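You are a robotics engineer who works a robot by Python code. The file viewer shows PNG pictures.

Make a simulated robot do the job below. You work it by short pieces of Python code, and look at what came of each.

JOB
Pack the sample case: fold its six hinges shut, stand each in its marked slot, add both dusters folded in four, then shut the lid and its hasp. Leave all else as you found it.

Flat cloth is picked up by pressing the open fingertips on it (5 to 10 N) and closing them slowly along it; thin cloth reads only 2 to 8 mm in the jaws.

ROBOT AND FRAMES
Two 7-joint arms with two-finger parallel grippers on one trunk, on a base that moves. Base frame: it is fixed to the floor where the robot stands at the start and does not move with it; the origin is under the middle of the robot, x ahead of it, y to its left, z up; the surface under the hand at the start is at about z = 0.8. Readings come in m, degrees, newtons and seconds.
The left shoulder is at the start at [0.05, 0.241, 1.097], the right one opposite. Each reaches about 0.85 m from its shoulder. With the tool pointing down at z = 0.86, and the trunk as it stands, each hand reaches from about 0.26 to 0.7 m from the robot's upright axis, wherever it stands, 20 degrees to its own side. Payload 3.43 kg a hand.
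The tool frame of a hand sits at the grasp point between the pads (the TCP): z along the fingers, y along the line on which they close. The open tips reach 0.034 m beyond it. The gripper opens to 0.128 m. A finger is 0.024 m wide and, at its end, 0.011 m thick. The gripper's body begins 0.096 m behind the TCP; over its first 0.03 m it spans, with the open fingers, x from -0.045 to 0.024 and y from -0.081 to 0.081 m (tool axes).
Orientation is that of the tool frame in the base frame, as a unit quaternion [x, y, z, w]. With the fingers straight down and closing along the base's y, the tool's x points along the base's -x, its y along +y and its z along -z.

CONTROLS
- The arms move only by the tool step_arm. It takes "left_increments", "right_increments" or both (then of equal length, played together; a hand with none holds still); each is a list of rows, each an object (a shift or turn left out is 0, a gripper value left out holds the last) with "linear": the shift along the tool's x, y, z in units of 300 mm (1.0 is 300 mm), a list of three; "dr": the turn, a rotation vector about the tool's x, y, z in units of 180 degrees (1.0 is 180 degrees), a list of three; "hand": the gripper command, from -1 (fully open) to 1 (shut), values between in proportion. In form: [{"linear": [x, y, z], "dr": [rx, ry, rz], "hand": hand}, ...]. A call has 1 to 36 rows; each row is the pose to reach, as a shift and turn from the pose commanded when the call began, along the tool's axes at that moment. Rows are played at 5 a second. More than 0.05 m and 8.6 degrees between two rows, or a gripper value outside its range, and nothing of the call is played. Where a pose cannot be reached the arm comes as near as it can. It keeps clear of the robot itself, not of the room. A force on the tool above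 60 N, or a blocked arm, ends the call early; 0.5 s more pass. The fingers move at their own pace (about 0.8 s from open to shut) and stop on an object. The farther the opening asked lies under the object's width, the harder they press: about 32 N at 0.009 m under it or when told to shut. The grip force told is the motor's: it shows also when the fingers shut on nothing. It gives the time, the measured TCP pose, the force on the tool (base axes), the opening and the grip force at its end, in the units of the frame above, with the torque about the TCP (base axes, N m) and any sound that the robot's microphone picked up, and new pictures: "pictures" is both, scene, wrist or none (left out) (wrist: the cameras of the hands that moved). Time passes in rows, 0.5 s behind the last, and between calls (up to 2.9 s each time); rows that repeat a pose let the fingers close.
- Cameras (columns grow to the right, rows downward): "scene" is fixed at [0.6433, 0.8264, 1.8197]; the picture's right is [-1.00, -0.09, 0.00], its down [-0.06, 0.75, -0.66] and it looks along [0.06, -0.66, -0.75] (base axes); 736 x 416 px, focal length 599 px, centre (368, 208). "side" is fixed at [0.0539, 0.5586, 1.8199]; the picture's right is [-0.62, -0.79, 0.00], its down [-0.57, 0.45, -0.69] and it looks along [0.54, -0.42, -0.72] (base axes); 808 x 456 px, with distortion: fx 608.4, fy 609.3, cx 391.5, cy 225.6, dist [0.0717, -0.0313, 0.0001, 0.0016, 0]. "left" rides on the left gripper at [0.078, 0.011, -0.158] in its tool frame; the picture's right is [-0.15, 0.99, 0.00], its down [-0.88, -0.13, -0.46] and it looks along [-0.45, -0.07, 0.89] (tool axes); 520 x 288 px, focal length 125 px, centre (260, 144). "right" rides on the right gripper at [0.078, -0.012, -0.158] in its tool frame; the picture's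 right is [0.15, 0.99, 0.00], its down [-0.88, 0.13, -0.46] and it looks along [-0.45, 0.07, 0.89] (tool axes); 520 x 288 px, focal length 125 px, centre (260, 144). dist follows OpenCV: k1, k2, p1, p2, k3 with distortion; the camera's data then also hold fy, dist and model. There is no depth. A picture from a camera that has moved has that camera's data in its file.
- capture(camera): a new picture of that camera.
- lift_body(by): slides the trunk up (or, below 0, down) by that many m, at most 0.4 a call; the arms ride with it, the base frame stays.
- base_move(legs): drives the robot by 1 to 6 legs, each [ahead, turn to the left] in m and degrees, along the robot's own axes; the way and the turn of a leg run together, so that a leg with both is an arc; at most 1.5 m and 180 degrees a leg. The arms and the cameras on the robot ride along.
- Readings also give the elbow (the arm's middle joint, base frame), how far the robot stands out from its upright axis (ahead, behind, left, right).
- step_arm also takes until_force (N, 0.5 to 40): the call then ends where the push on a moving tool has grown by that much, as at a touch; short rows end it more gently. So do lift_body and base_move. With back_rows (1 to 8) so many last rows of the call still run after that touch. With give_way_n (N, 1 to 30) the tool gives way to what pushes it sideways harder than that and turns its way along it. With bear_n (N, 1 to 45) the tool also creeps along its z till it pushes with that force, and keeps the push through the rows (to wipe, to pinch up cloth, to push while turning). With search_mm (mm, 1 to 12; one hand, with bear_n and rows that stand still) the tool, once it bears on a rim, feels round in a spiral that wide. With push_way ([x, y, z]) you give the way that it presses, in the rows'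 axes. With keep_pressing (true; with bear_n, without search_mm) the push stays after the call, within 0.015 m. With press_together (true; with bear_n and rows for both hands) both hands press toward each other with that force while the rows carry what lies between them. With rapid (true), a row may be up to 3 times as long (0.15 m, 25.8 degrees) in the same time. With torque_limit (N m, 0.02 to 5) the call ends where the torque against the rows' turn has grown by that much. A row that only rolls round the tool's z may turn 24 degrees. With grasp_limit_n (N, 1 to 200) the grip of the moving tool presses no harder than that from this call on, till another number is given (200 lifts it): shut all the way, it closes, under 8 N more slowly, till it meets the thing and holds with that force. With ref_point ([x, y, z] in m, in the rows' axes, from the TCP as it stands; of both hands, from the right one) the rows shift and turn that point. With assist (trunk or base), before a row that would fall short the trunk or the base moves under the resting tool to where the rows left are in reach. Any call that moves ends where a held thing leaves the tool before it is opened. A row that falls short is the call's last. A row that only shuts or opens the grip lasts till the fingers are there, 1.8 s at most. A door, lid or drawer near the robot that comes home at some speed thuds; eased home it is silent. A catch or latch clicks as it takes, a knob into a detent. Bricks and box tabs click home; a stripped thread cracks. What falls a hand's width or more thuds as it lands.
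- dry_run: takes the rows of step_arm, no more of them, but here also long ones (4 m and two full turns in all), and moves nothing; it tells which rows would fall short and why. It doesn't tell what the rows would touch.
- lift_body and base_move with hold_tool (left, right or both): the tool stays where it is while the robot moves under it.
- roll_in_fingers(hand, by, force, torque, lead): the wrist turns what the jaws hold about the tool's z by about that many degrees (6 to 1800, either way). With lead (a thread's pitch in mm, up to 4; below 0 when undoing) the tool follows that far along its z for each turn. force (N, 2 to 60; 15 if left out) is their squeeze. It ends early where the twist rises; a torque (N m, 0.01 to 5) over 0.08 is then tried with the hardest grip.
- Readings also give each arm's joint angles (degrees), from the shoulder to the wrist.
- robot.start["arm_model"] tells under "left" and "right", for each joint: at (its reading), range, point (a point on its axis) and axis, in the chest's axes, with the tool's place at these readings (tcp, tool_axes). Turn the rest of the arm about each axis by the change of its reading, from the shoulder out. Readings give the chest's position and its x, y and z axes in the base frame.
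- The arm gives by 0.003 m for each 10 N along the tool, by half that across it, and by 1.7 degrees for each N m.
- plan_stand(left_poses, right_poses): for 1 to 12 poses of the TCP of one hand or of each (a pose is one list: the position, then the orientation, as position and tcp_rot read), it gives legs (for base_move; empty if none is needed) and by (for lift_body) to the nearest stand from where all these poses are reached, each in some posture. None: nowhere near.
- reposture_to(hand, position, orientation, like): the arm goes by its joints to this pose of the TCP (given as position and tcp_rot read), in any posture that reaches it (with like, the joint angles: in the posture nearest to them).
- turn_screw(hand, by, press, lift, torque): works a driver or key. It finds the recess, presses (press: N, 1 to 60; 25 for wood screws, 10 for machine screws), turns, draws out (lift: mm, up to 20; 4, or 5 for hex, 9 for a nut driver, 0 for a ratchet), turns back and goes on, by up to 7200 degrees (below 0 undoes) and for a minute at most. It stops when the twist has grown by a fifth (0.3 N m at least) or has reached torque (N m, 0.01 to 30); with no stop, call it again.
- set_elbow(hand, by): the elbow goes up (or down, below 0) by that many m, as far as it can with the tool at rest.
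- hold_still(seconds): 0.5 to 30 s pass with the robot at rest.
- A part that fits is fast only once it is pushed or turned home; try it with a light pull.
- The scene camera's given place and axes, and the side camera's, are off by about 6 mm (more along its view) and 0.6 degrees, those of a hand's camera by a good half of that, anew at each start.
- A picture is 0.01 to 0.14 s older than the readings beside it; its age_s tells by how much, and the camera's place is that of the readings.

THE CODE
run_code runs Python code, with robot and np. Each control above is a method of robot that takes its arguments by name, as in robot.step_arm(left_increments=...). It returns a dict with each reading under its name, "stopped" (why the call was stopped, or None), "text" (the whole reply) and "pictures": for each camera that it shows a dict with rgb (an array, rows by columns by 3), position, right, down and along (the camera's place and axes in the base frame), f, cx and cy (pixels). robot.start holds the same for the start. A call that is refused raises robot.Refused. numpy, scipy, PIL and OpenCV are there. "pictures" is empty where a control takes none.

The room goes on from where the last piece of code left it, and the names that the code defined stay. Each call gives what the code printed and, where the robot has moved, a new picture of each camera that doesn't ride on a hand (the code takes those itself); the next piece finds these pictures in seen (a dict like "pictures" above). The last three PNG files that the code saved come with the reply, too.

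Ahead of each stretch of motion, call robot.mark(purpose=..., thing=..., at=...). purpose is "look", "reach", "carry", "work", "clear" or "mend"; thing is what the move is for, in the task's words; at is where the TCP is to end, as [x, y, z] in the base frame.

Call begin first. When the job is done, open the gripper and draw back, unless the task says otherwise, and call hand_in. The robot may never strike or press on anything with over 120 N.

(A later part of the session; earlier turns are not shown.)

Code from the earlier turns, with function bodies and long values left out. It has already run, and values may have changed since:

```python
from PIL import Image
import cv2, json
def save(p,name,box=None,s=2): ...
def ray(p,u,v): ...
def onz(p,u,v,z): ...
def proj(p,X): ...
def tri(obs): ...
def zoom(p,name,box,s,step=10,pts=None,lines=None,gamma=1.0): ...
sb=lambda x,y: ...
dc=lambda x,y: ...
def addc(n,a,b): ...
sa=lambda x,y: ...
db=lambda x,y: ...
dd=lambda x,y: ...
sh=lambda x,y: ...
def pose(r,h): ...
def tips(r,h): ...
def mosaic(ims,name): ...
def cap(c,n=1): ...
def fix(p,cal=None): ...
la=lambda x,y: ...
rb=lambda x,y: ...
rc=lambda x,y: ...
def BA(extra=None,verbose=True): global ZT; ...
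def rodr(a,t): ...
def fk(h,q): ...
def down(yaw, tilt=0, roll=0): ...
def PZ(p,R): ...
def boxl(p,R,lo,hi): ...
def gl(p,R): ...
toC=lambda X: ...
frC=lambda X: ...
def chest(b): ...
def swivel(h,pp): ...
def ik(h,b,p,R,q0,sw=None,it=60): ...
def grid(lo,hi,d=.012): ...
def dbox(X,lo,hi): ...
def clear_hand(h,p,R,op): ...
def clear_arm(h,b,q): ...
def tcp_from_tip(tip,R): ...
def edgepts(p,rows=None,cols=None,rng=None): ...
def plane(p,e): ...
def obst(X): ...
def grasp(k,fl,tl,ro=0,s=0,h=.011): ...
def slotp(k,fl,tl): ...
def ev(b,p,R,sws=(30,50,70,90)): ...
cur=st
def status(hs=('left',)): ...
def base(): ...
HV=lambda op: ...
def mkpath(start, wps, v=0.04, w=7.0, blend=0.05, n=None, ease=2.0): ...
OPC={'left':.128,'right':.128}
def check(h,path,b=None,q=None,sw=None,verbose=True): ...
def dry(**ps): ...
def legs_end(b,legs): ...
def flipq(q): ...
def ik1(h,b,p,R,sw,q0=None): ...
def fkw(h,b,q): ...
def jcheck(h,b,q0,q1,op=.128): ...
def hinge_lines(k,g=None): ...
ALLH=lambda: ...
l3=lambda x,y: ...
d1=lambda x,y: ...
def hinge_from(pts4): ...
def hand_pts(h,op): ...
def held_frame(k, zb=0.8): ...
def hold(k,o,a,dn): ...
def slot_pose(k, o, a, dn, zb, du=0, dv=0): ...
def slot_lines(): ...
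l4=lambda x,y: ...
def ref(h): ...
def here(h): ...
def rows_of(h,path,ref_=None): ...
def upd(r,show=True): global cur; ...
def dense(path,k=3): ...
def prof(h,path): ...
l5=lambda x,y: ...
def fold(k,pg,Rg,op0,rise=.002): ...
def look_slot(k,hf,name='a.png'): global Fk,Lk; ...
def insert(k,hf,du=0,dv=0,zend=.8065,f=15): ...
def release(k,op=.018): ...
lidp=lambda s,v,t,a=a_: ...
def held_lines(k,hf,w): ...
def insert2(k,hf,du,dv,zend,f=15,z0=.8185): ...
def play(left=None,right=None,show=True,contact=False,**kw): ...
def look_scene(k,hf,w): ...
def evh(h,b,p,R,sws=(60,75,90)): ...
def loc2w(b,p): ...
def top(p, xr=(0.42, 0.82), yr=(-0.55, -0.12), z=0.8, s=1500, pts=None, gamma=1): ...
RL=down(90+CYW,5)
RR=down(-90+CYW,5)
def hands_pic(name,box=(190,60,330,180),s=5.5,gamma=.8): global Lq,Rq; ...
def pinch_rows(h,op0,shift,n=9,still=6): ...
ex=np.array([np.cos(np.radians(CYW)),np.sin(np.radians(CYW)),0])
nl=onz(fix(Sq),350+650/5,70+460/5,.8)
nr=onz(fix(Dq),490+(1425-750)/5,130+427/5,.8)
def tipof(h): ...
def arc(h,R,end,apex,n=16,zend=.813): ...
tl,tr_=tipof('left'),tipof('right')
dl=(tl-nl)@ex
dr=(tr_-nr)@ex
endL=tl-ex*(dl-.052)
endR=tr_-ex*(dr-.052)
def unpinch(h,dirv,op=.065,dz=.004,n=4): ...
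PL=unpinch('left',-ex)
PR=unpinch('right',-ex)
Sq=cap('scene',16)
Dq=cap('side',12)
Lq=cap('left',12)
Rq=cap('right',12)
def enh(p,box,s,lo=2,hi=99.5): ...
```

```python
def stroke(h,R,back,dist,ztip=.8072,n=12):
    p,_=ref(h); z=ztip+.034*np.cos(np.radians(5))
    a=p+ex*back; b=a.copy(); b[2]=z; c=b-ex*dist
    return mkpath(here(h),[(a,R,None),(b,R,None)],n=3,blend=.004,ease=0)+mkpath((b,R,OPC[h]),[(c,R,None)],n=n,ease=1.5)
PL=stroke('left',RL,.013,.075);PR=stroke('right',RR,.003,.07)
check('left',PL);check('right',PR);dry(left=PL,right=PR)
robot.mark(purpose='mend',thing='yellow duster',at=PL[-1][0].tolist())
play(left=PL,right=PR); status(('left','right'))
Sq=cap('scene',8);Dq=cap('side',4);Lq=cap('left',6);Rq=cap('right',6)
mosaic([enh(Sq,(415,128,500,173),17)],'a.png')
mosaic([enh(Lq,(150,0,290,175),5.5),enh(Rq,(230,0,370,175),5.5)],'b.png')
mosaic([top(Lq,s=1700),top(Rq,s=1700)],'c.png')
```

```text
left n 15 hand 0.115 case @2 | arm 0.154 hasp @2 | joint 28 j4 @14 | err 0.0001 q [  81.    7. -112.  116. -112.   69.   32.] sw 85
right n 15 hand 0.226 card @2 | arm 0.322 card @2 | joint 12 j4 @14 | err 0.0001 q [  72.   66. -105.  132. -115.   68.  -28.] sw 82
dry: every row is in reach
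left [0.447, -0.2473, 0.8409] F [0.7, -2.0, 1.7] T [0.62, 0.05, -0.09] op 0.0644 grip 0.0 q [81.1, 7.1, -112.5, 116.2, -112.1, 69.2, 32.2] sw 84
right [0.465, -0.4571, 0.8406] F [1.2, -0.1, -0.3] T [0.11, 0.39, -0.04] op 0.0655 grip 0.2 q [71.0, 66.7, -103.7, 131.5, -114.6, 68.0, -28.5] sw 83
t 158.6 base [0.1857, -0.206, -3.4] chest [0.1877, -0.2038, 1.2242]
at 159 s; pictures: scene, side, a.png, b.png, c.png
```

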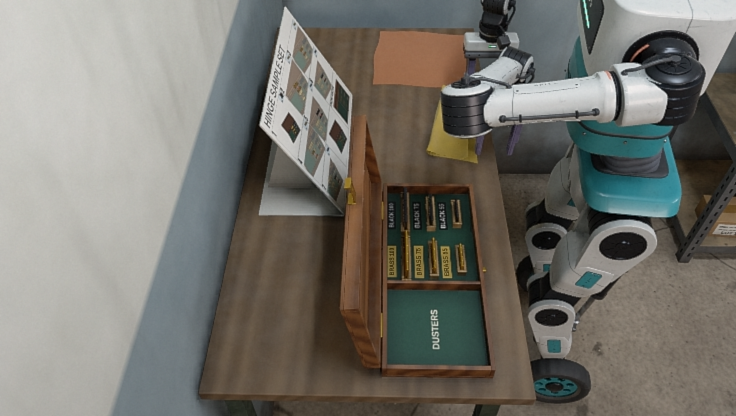

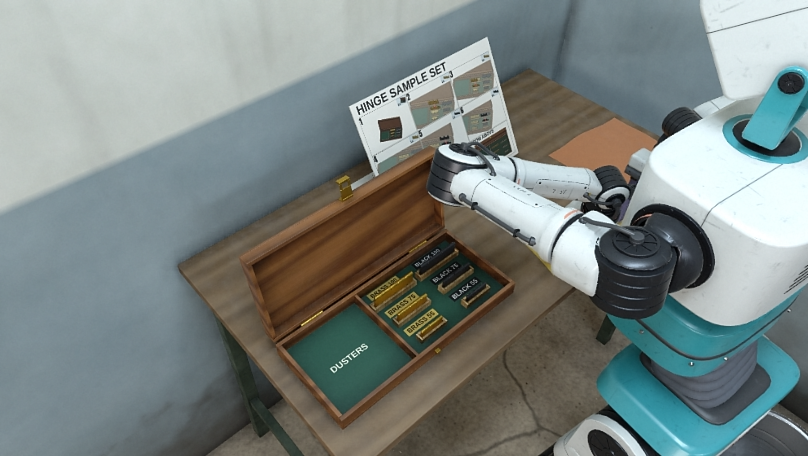

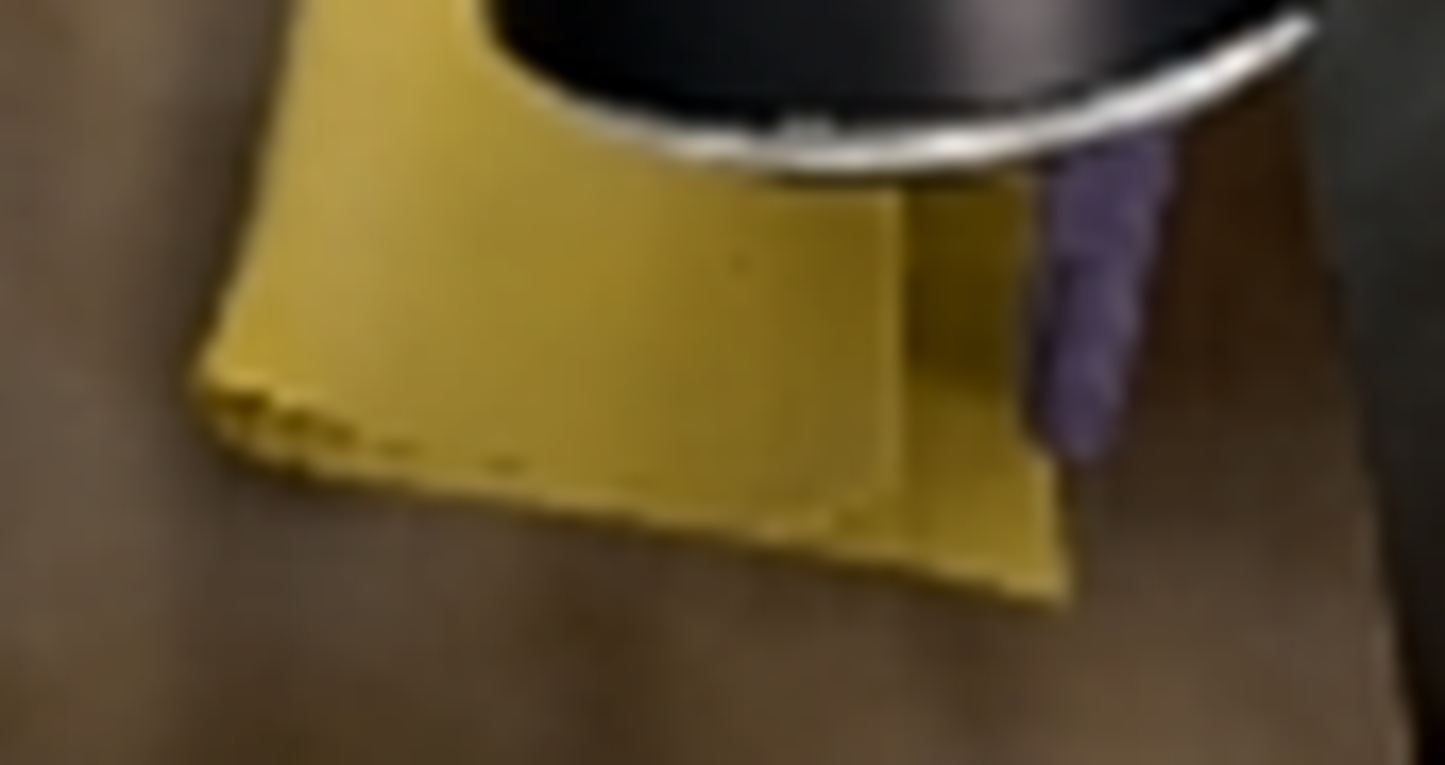

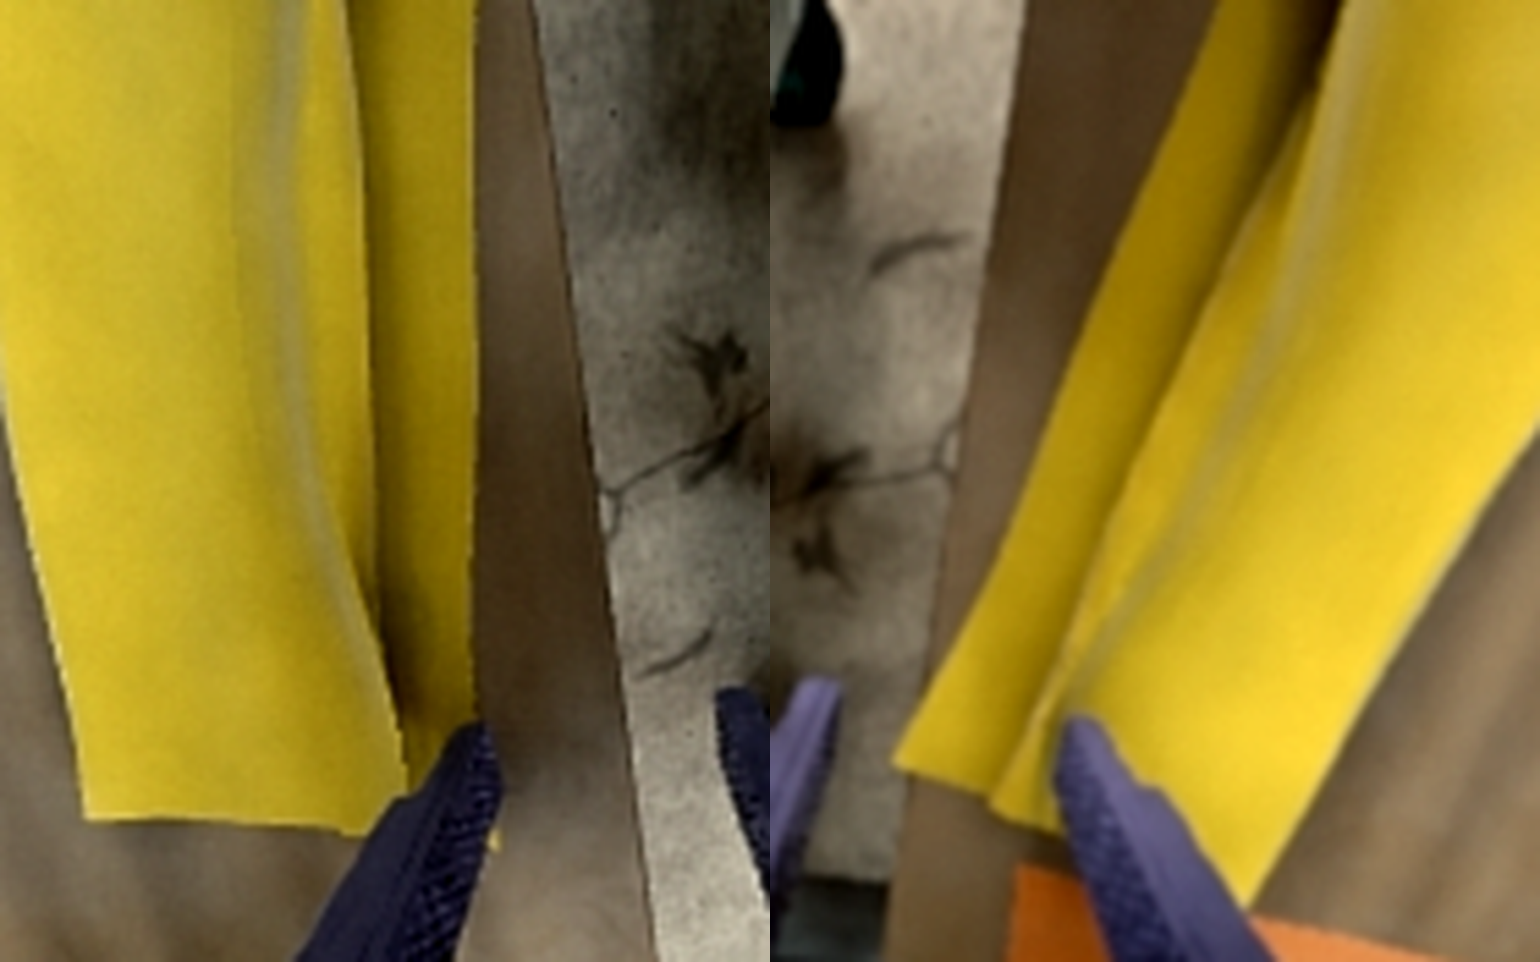

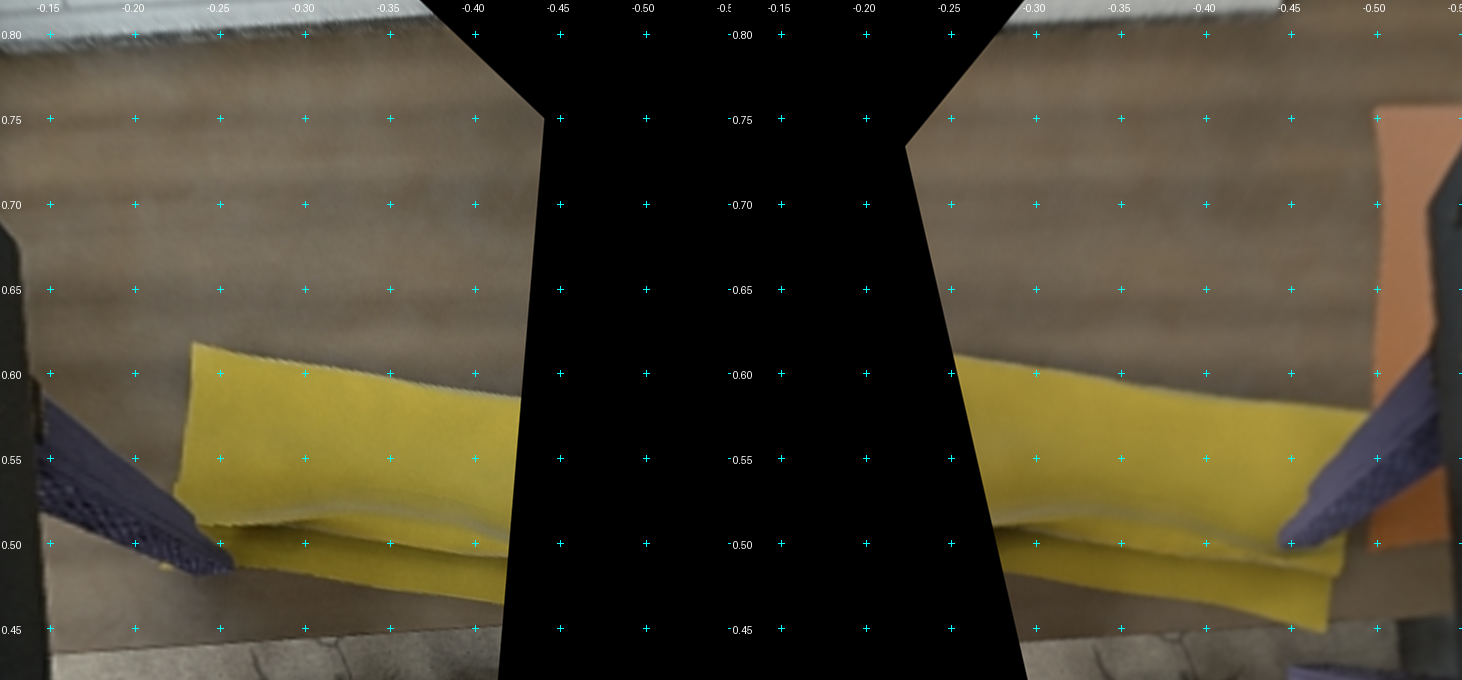

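```python
p0,_=ref('left'); RL0=down(90-5,3)
ph=tcp_from_tip([.566,-.262,.8115],RL0)
PL=mkpath(here('left'),[(p0+[0,0,.035],RL,.05),(ph+[0,0,.03],RL0,.03),(ph,RL0,.03)],v=.025,blend=.025,ease=2)
check('left',PL)
robot.mark(purpose='mend',thing='yellow duster',at=ph.tolist())
play(left=PL)
p,R=ref('left'); play(left=[(p,R,.03)]*3,bear_n=6,keep_pressing=True,contact=True); status(('left',))
p0,_=ref('right'); n=9
PR=[(p0-ex*.02*(i+1)/n+[0,0,.003*(i+1)/n],RR,.065-.036*(i+1)/n) for i in range(n)]
check('right',PR); dry(right=PR)
play(right=PR); status(('left','right'))
def cloth_pics():
    global Sq,Dq,Lq,Rq
    Sq=cap('scene',6);Dq=cap('side',4);Lq=cap('left',6);Rq=cap('right',6)
    mosaic([enh(Lq,(180,0,320,175),5.5),enh(Rq,(230,0,370,175),5.5)],'b.png')
    mosaic([top(Lq,s=1700),top(Rq,s=1700)],'c.png')
cloth_pics()
```

```text
left n 10 hand 0.118 case @0 | arm 0.157 lid @9 | joint 26 j4 @1 | err 0.0000 q [  83.    7. -109.   94.  -98.   68.   -3.] sw 81
left [0.5665, -0.2604, 0.843] F [-0.3, -0.4, 1.9] T [0.13, 0.06, 0.04] op 0.0293 grip 0.0 q [82.4, 7.2, -108.2, 93.2, -98.8, 68.6, -2.8] sw 82
t 162.1 base [0.1857, -0.206, -3.4] chest [0.1877, -0.2039, 1.2242]
right n 9 hand 0.299 card @0 | arm 0.383 card @0 | joint 8 j4 @8 | err 0.0000 q [  70.   69. -104.  136. -117.   69.  -27.] sw 82
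dry: every row is in reach
left [0.5664, -0.2607, 0.8364] F [-0.9, -1.2, 5.0] T [0.27, -0.11, -0.05] op 0.0293 grip 0.0 q [81.7, 7.0, -108.7, 92.6, -99.4, 68.0, -2.8] sw 82
right [0.4448, -0.4593, 0.8432] F [0.7, 0.5, -0.1] T [-0.05, 0.11, -0.03] op 0.0285 grip 0.0 q [69.9, 69.5, -104.2, 135.5, -117.3, 68.0, -27.1] sw 82
t 164.4 base [0.1857, -0.206, -3.4] chest [0.1875, -0.2039, 1.2242]
at 164 s; pictures: scene, side, b.png, c.png
```

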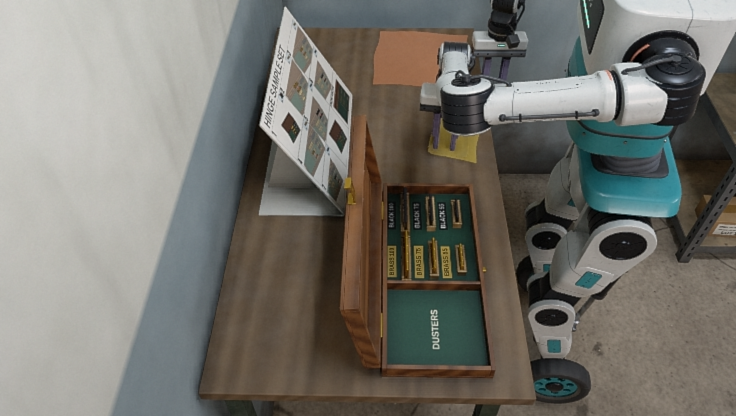

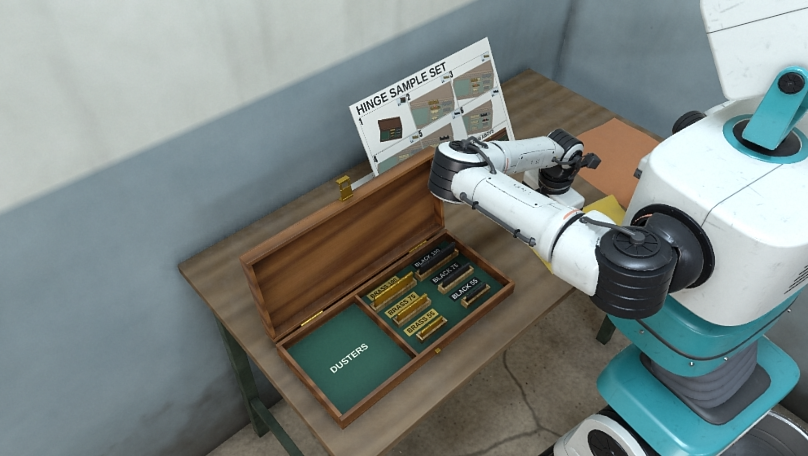

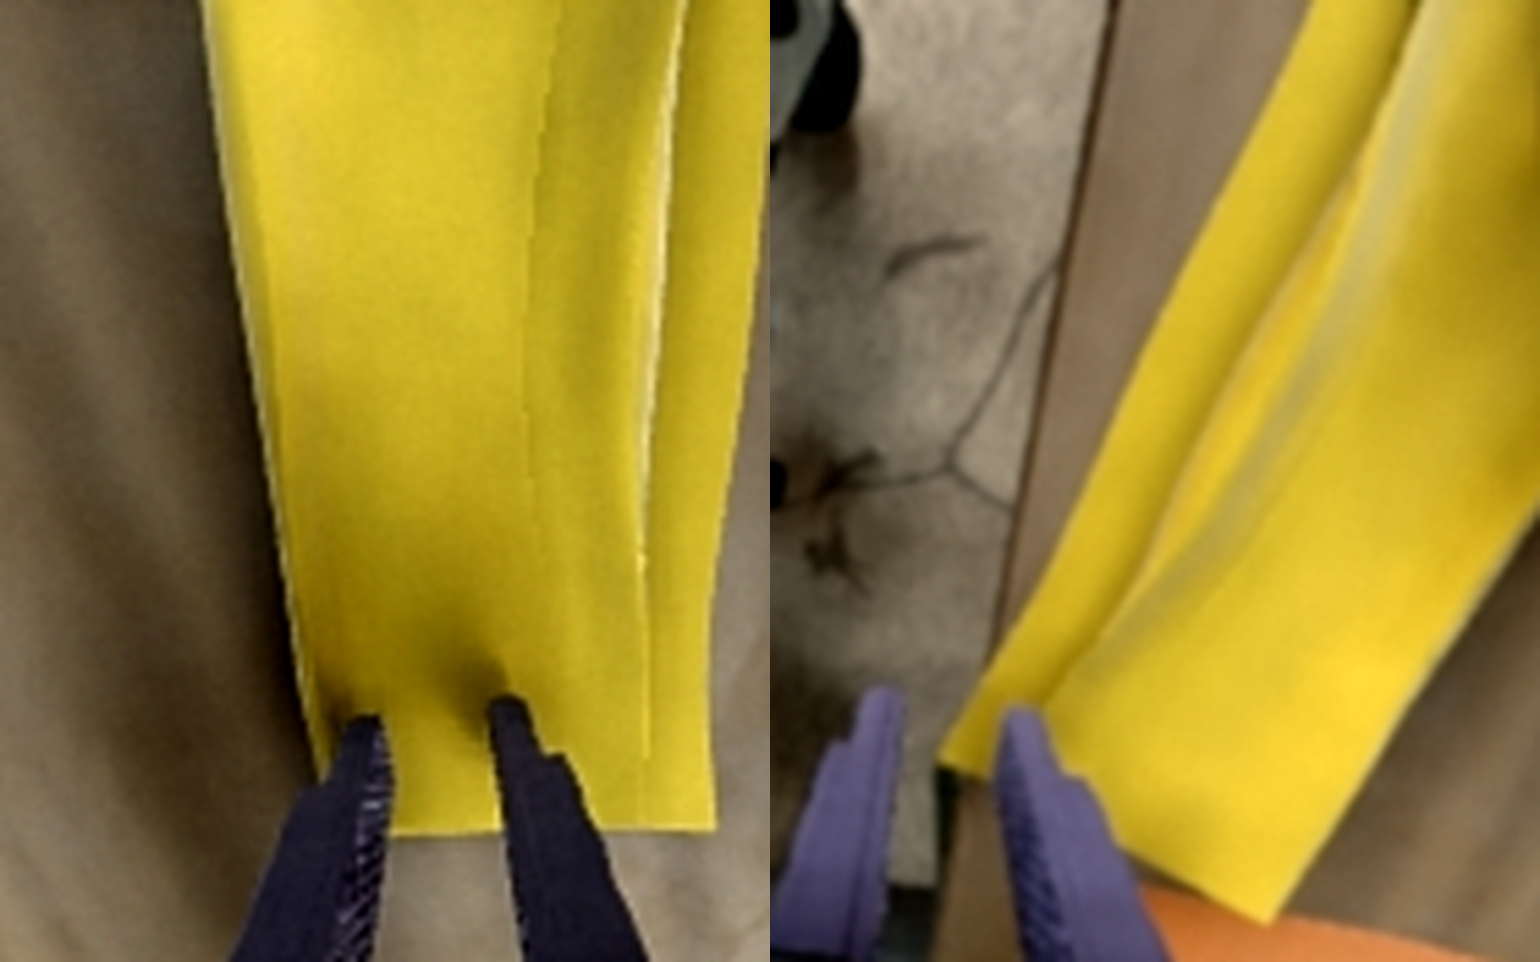

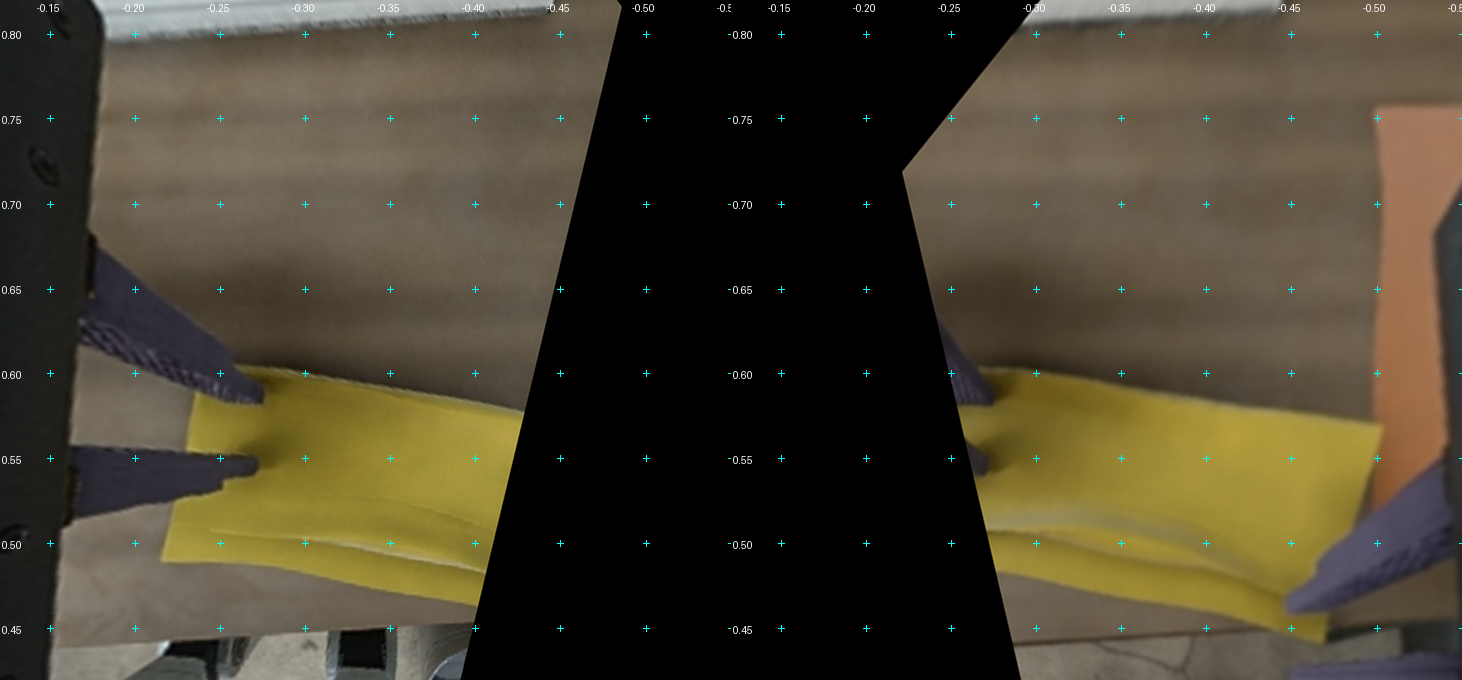

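```python
import inspect
status(('left','right'))
cloth_pics()
```

```text
left [0.5664, -0.2607, 0.8364] F [-0.9, -1.2, 5.0] T [0.27, -0.11, -0.05] op 0.0293 grip 0.0 q [81.7, 7.0, -108.7, 92.6, -99.4, 68.0, -2.8] sw 82
right [0.4448, -0.4593, 0.8432] F [0.7, 0.5, -0.1] T [-0.05, 0.11, -0.03] op 0.0285 grip 0.0 q [69.9, 69.5, -104.2, 135.5, -117.3, 68.0, -27.1] sw 82
t 164.4 base [0.1857, -0.206, -3.4] chest [0.1875, -0.2039, 1.2242]
at 164 s; pictures: b.png, c.png
```

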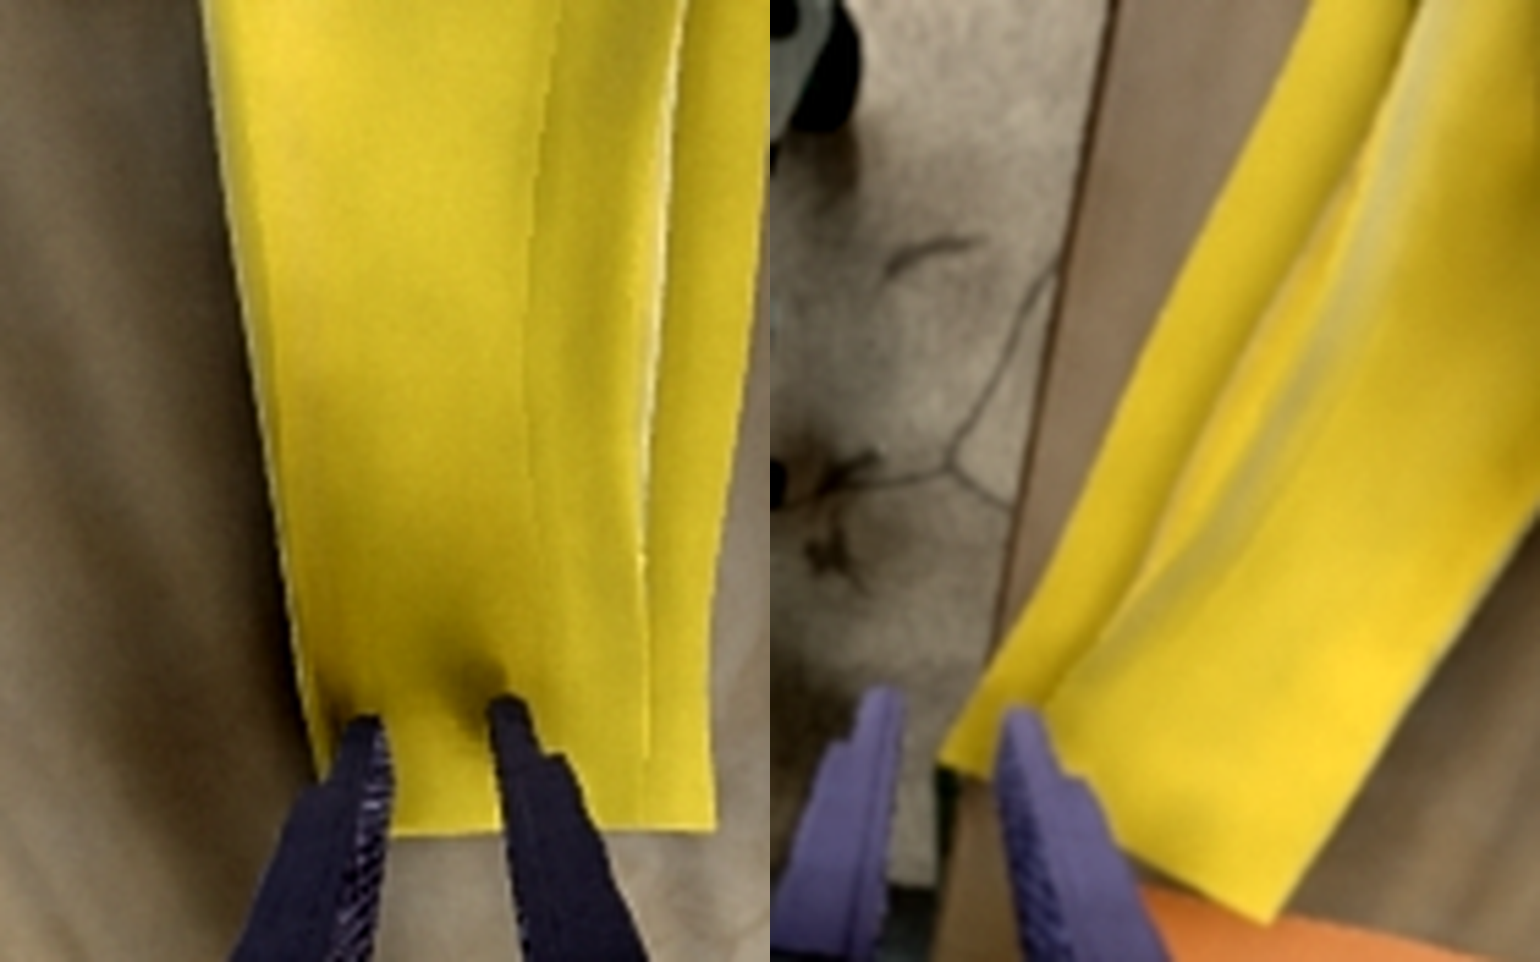

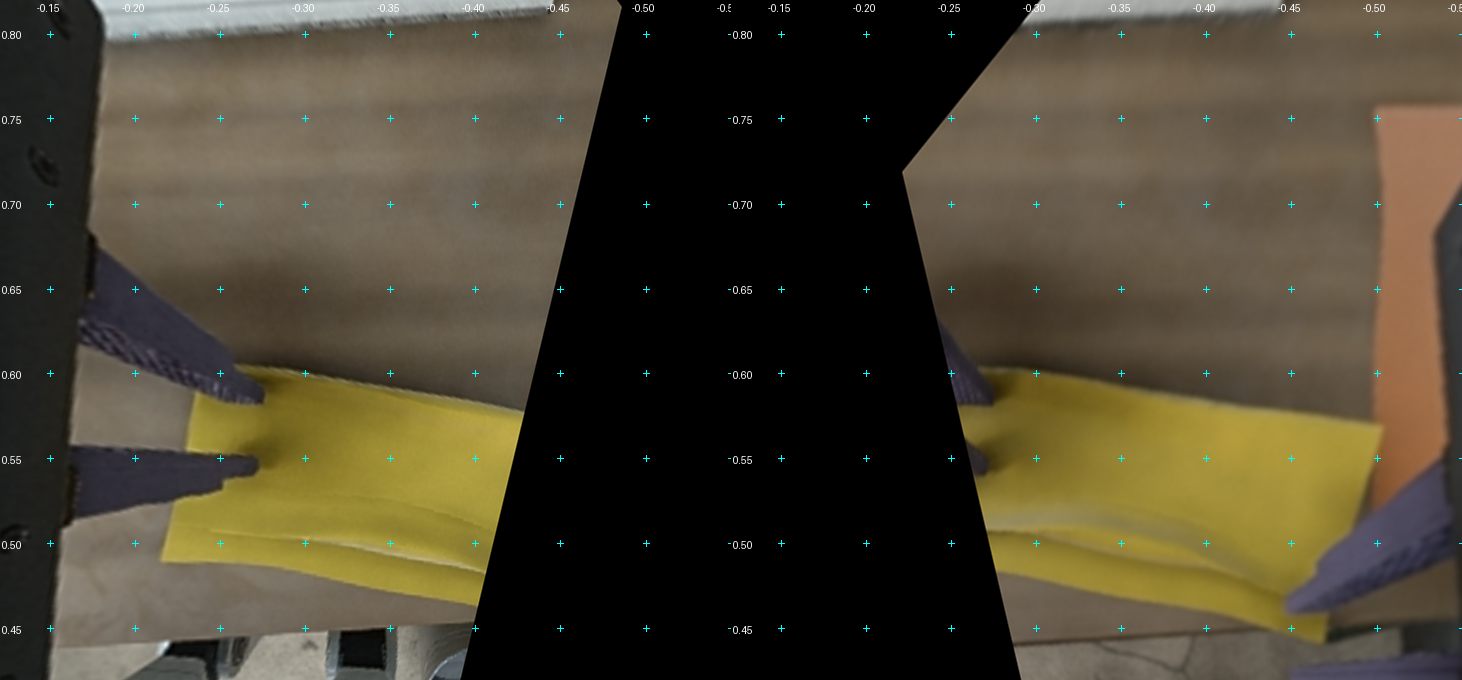

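```python
save(Sq['rgb'],'a.png') if False else None
mosaic([zoom(fix(Sq),None,(0,0,736,416),2)],'a.png')
mosaic([zoom(fix(Dq),None,(0,0,808,456),1.9)],'b.png')
uv=proj(fix(Sq),np.array([[.53,-.355,.8]]));print(uv)
u,v=uv[0].astype(int)
mosaic([enh(Sq,(u-50,v-60,u+50,v+50),7),enh(Rq,(250,0,350,130),7)],'c.png')
```

```text
[[458.45637931 122.87075851]]
at 164 s; pictures: a.png, b.png, c.png
```

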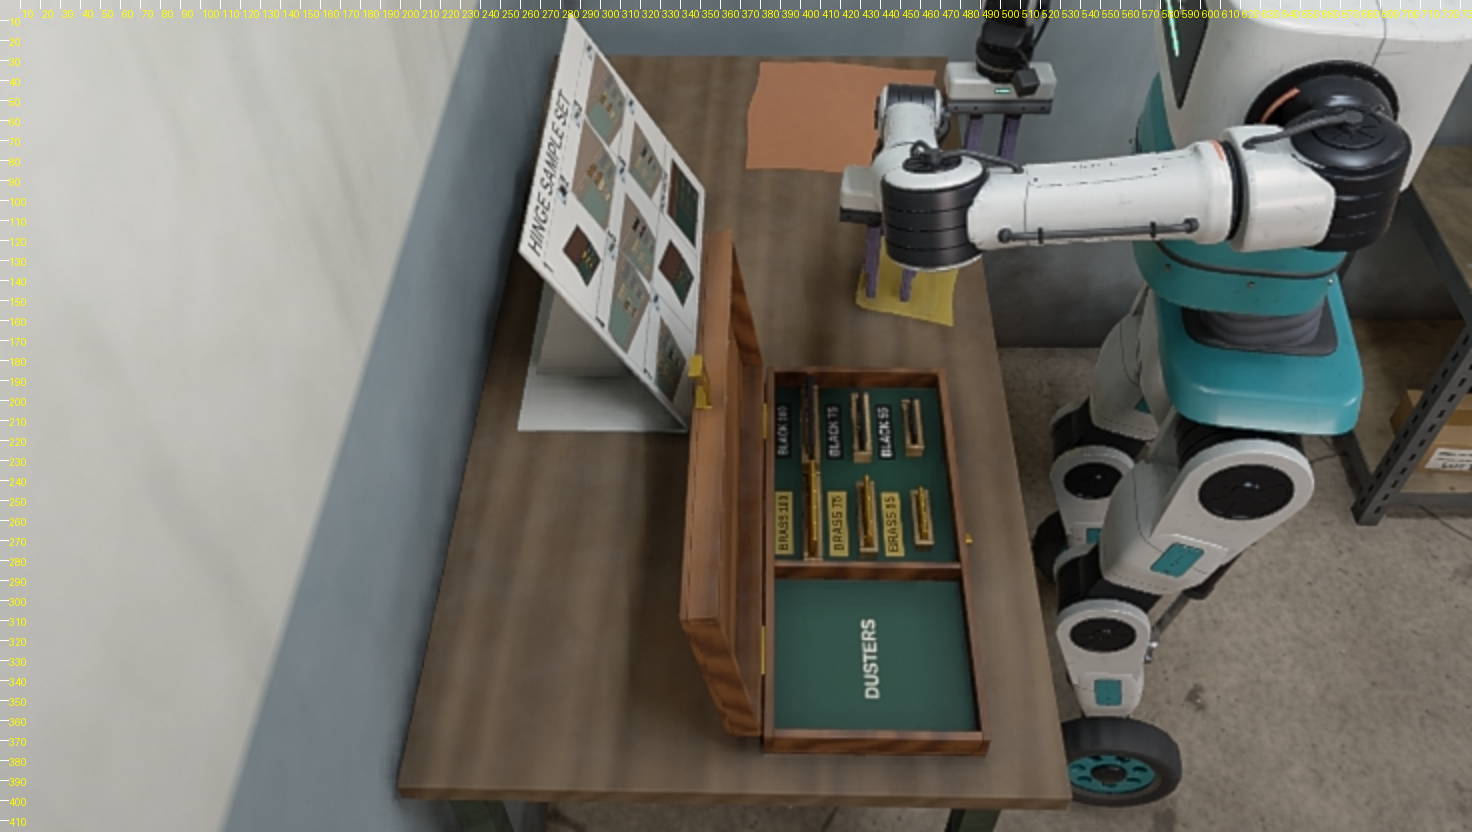

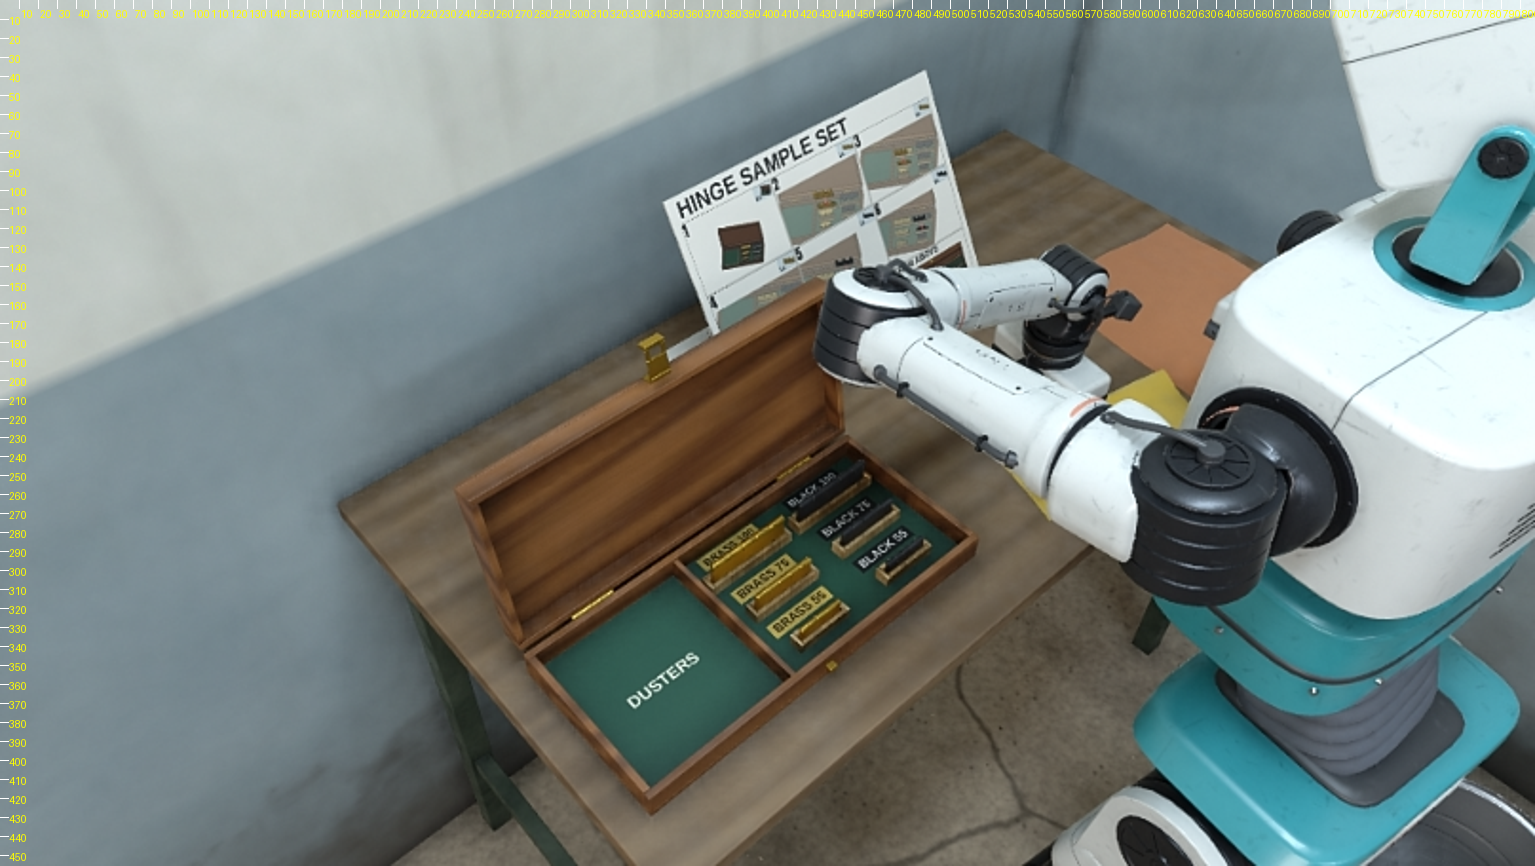

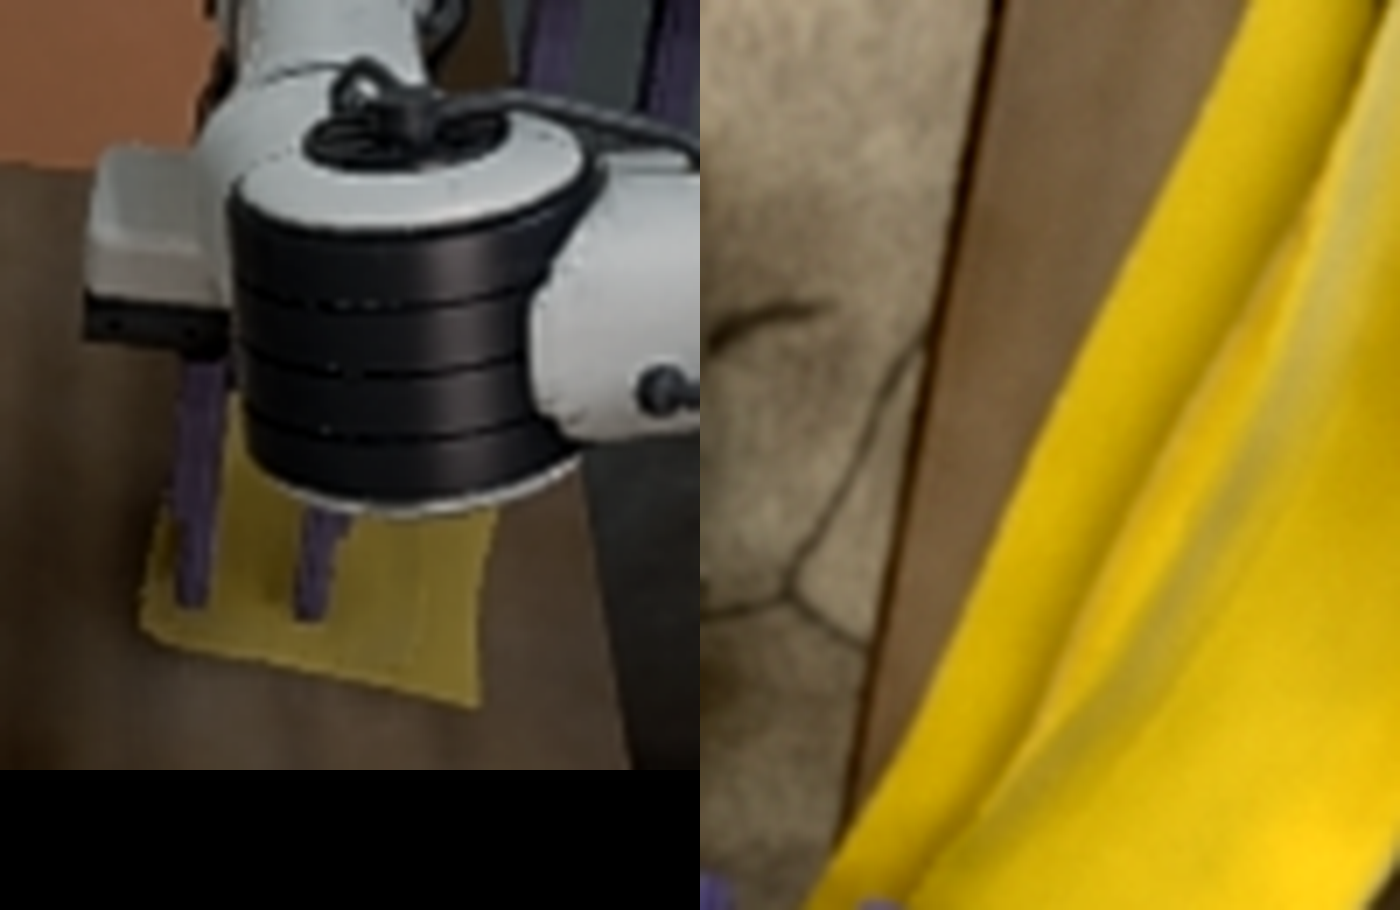

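```python
Lq=cap('left',16);Rq=cap('right',16);Sq=cap('scene',12)
def hp(p,box,s,sig=6,gain=5):
    a=p['rgb'].astype(np.float32); g=a[...,:2].mean(2)
    g=g[box[1]:box[3],box[0]:box[2]]; g=cv2.resize(g,None,fx=s,fy=s,interpolation=cv2.INTER_CUBIC)
    h=g-cv2.GaussianBlur(g,(0,0),sig*s/2)
    return Image.fromarray(np.clip(128+gain*h,0,255).astype(np.uint8)).convert('RGB')
mosaic([hp(Lq,(220,0,325,165),6.5,gain=12),enh(Lq,(220,0,325,165),6.5)],'a.png')
mosaic([hp(Rq,(250,0,375,175),6,gain=10),enh(Rq,(250,0,375,175),6)],'b.png')
mosaic([hp(Sq,(420,125,485,170),11,gain=12),enh(Sq,(420,125,485,170),11)],'c.png')
print(fix(Lq)['position'],fix(Rq)['position'])
```

```text
[ 0.54887175 -0.33048933  0.99197603] [ 0.42155069 -0.40002728  1.00601174]
at 164 s; pictures: a.png, b.png, c.png
```

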